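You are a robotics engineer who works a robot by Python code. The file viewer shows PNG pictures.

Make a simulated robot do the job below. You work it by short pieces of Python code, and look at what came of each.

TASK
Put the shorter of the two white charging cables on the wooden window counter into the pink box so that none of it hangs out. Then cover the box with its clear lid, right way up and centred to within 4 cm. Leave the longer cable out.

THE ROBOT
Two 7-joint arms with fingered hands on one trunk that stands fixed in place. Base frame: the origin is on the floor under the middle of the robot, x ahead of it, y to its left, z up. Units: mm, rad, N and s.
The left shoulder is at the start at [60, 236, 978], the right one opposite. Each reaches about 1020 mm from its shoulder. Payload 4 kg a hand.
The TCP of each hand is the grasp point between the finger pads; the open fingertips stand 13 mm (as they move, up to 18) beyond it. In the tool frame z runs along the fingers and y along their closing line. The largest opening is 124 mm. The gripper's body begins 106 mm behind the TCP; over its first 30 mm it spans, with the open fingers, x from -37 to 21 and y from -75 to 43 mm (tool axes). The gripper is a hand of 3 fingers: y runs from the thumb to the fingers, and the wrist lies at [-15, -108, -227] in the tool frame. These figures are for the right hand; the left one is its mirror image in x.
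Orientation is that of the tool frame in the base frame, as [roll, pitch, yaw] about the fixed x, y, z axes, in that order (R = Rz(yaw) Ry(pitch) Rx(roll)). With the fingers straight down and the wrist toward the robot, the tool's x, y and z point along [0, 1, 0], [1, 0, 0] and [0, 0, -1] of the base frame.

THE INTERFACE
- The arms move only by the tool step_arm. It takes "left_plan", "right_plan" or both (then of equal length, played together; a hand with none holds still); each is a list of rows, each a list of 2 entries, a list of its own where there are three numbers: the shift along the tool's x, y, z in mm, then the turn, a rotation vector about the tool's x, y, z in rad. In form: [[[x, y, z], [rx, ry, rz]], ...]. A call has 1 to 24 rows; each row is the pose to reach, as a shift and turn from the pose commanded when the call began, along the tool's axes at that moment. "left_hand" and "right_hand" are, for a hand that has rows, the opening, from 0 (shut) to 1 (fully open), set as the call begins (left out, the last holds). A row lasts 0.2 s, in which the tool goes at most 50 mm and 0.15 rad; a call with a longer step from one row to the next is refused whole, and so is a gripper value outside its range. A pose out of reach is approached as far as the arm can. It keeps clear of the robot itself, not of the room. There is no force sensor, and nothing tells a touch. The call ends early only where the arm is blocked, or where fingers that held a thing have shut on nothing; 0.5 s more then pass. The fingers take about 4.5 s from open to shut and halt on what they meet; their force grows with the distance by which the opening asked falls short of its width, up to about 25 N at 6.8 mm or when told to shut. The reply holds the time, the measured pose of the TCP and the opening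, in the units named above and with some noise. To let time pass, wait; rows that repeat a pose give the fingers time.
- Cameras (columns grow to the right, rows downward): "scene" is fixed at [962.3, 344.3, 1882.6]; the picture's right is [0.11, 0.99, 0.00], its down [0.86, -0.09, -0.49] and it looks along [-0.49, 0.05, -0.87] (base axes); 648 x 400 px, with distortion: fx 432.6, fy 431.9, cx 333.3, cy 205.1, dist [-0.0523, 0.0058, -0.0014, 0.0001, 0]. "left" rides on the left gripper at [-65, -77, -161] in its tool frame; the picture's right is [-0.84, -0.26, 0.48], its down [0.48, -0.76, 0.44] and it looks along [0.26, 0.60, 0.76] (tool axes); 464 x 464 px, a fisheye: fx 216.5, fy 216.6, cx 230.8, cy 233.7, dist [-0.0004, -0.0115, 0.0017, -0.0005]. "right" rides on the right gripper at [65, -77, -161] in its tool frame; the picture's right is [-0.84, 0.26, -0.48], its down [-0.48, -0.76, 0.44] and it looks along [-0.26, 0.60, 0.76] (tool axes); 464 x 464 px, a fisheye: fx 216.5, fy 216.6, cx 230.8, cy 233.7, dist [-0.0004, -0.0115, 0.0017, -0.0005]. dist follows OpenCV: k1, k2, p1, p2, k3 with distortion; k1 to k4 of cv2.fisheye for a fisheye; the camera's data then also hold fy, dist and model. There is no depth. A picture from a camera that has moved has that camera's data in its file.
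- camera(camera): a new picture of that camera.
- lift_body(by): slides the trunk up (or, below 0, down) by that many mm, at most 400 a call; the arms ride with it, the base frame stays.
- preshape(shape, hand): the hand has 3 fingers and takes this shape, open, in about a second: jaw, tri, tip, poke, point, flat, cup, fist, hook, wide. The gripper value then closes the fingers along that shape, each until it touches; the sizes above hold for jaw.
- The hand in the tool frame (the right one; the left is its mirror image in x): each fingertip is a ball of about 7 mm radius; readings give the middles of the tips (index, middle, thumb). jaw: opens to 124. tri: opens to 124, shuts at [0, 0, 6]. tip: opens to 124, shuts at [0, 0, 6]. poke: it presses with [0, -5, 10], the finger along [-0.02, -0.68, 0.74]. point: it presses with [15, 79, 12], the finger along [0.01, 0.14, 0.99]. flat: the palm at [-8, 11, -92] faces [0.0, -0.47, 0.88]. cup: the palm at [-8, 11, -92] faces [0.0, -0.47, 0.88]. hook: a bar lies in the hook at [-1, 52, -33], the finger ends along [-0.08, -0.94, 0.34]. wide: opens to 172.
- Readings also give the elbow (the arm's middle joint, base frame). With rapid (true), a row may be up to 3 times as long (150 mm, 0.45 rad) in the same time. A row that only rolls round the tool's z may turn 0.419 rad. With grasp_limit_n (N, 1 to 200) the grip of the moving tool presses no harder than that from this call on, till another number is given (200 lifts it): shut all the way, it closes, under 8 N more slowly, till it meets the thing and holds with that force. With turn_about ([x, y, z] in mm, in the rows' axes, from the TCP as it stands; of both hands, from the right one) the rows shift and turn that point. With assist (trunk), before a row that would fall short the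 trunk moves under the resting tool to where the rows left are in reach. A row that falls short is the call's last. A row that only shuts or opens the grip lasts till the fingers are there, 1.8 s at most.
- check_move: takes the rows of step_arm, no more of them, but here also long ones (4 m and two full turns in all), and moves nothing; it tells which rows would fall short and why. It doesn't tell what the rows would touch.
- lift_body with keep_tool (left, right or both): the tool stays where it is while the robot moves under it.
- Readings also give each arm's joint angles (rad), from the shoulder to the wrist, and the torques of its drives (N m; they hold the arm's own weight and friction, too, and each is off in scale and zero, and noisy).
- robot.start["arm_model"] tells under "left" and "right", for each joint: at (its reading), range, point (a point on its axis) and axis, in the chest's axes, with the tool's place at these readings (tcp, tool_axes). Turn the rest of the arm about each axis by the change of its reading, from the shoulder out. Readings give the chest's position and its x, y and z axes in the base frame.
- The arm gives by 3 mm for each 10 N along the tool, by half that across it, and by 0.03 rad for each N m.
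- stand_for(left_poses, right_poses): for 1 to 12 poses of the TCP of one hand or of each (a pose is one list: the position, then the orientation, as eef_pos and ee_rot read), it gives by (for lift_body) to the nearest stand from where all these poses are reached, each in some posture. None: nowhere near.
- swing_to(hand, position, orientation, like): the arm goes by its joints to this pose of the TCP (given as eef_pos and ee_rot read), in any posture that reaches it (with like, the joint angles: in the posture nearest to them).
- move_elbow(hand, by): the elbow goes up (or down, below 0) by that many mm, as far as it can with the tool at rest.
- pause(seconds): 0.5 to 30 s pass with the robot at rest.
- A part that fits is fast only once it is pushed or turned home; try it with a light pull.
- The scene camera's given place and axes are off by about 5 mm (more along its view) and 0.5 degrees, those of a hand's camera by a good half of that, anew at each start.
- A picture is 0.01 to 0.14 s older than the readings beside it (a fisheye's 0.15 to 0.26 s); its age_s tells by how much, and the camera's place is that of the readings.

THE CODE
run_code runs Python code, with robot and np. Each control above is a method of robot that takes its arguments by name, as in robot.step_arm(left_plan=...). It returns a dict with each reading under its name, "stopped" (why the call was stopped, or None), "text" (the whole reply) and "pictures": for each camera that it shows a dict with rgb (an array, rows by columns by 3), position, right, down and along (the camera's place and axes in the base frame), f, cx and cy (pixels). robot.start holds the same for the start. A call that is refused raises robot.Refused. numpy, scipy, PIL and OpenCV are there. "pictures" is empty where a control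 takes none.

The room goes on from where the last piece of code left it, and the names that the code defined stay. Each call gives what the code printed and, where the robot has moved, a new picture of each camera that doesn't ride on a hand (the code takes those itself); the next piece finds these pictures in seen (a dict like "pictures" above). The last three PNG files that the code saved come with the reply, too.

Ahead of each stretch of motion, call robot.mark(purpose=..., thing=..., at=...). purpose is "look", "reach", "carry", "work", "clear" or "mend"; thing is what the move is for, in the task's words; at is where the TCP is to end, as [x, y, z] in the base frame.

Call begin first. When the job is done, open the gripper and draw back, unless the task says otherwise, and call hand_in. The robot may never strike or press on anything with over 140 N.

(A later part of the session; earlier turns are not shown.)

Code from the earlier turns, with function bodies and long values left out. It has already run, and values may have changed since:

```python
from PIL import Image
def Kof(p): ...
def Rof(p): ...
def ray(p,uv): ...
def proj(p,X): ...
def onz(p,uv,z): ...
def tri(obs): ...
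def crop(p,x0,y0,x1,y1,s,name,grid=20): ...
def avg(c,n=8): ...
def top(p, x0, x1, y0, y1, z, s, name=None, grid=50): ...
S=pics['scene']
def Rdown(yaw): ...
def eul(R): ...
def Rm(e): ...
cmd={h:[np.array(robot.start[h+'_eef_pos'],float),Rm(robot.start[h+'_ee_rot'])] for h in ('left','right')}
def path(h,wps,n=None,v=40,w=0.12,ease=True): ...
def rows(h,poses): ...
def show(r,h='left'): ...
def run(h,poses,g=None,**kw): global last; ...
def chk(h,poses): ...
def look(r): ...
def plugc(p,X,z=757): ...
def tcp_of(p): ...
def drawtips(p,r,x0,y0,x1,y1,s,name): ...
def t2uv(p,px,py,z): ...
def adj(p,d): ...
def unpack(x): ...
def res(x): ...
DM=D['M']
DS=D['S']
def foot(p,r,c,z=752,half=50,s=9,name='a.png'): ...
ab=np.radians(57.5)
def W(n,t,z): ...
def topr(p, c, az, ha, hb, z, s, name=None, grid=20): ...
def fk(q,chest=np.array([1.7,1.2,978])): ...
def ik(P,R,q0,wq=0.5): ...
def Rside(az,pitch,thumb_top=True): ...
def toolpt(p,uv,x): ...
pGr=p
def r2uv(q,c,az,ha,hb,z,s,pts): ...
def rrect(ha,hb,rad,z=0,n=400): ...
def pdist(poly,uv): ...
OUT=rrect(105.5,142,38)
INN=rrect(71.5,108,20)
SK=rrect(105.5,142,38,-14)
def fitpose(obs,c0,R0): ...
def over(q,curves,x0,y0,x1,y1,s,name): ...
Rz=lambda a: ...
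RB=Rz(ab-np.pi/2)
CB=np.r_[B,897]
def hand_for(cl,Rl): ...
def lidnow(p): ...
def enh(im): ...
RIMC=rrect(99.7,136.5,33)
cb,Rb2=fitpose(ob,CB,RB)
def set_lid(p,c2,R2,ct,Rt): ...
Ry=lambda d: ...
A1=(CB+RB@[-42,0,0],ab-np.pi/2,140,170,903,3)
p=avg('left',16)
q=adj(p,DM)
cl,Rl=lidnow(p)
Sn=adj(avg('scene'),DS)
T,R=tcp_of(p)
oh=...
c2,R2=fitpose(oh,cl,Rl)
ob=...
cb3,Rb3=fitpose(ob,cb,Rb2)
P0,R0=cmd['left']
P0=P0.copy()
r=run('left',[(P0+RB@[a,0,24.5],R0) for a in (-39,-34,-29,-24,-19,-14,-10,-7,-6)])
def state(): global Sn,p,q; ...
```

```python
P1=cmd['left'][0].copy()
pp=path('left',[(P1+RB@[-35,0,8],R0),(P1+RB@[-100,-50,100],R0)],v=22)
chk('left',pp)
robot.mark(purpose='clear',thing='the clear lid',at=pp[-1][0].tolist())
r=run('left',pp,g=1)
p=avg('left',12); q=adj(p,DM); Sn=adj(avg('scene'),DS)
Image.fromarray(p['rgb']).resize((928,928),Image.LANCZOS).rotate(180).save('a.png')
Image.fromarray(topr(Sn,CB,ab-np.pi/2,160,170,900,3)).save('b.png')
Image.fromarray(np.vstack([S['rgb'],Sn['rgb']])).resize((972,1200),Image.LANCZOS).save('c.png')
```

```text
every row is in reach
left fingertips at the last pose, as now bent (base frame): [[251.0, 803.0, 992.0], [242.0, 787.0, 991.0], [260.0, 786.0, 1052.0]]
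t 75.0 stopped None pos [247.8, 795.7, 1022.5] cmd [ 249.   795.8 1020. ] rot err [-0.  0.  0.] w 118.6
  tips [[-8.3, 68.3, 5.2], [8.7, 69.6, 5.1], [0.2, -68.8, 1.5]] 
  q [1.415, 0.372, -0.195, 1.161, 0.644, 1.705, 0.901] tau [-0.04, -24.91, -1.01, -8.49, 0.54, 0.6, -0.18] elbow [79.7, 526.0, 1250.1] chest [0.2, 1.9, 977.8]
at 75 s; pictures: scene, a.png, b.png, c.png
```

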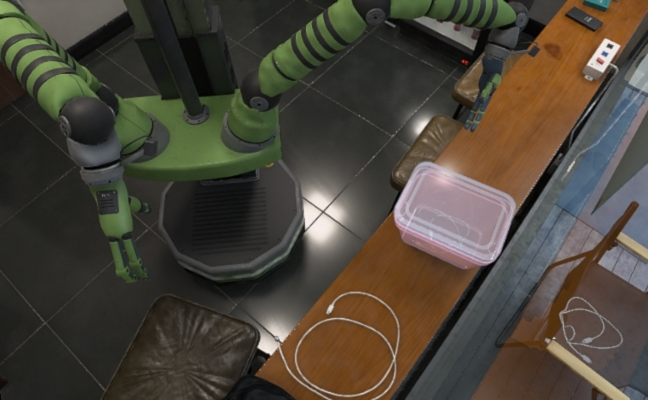

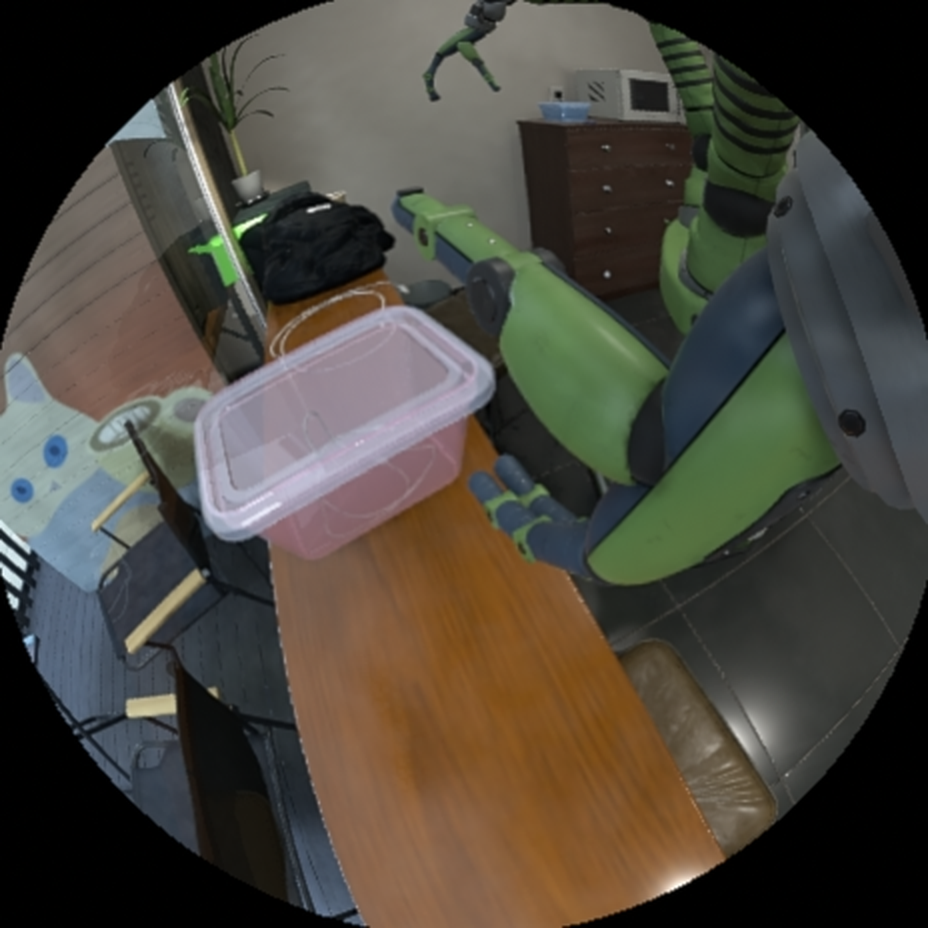

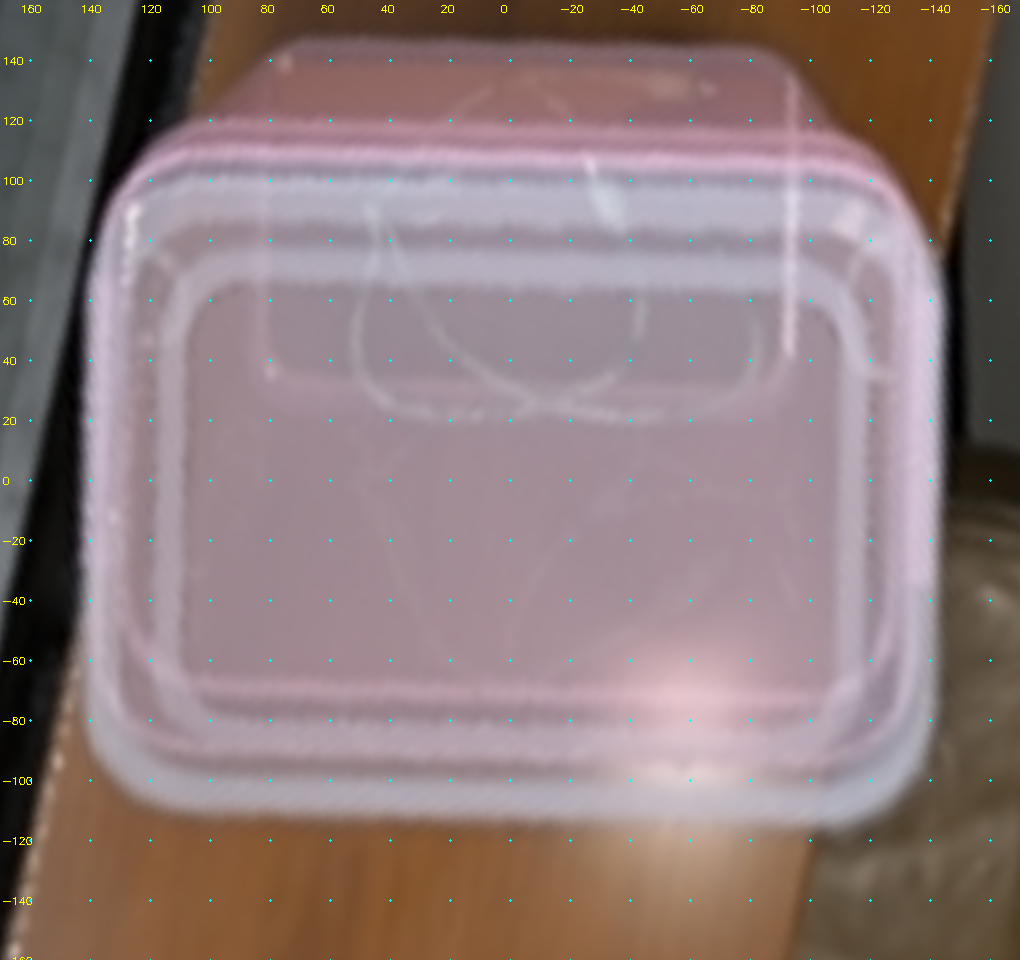

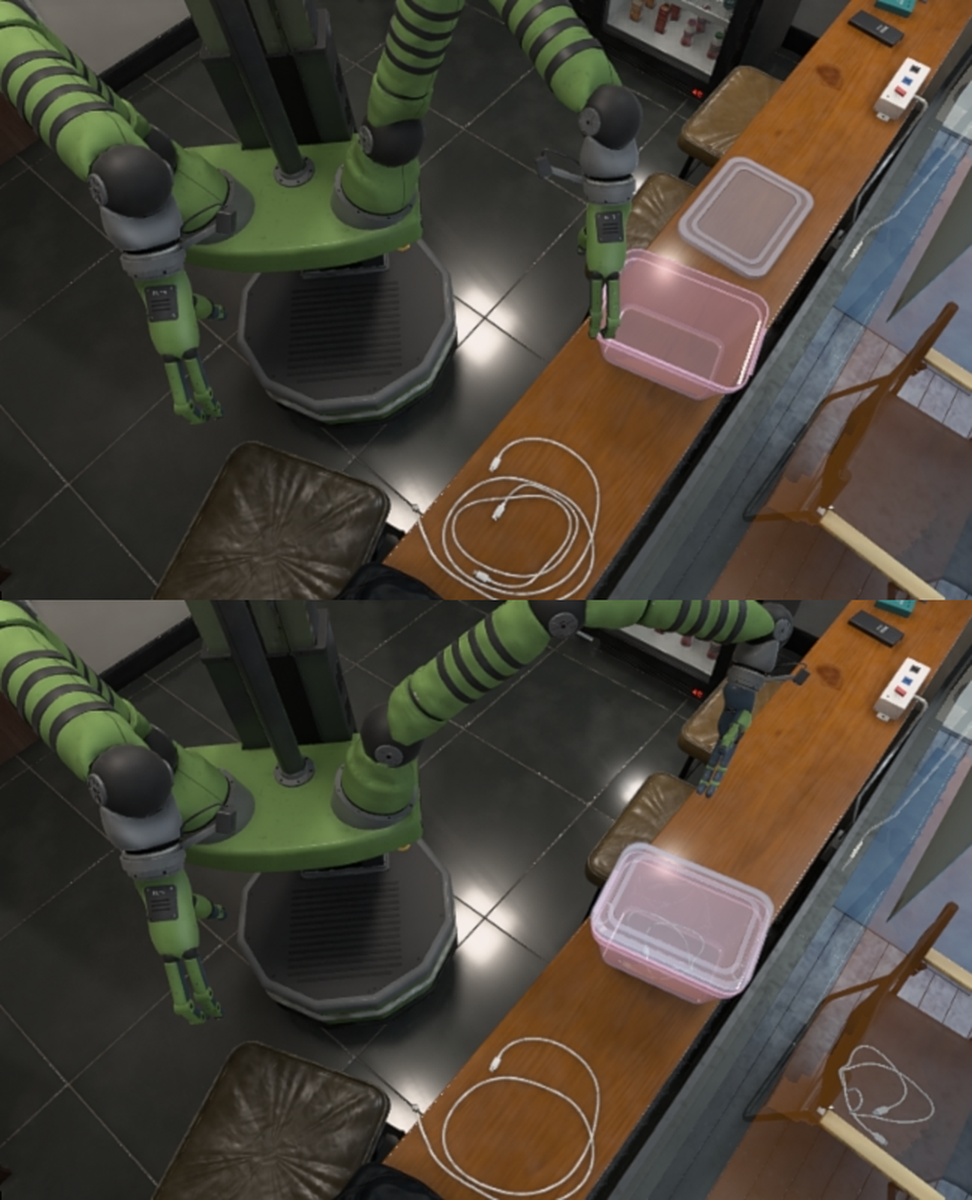

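Request:
hand_in()

```text
Handed in.
```

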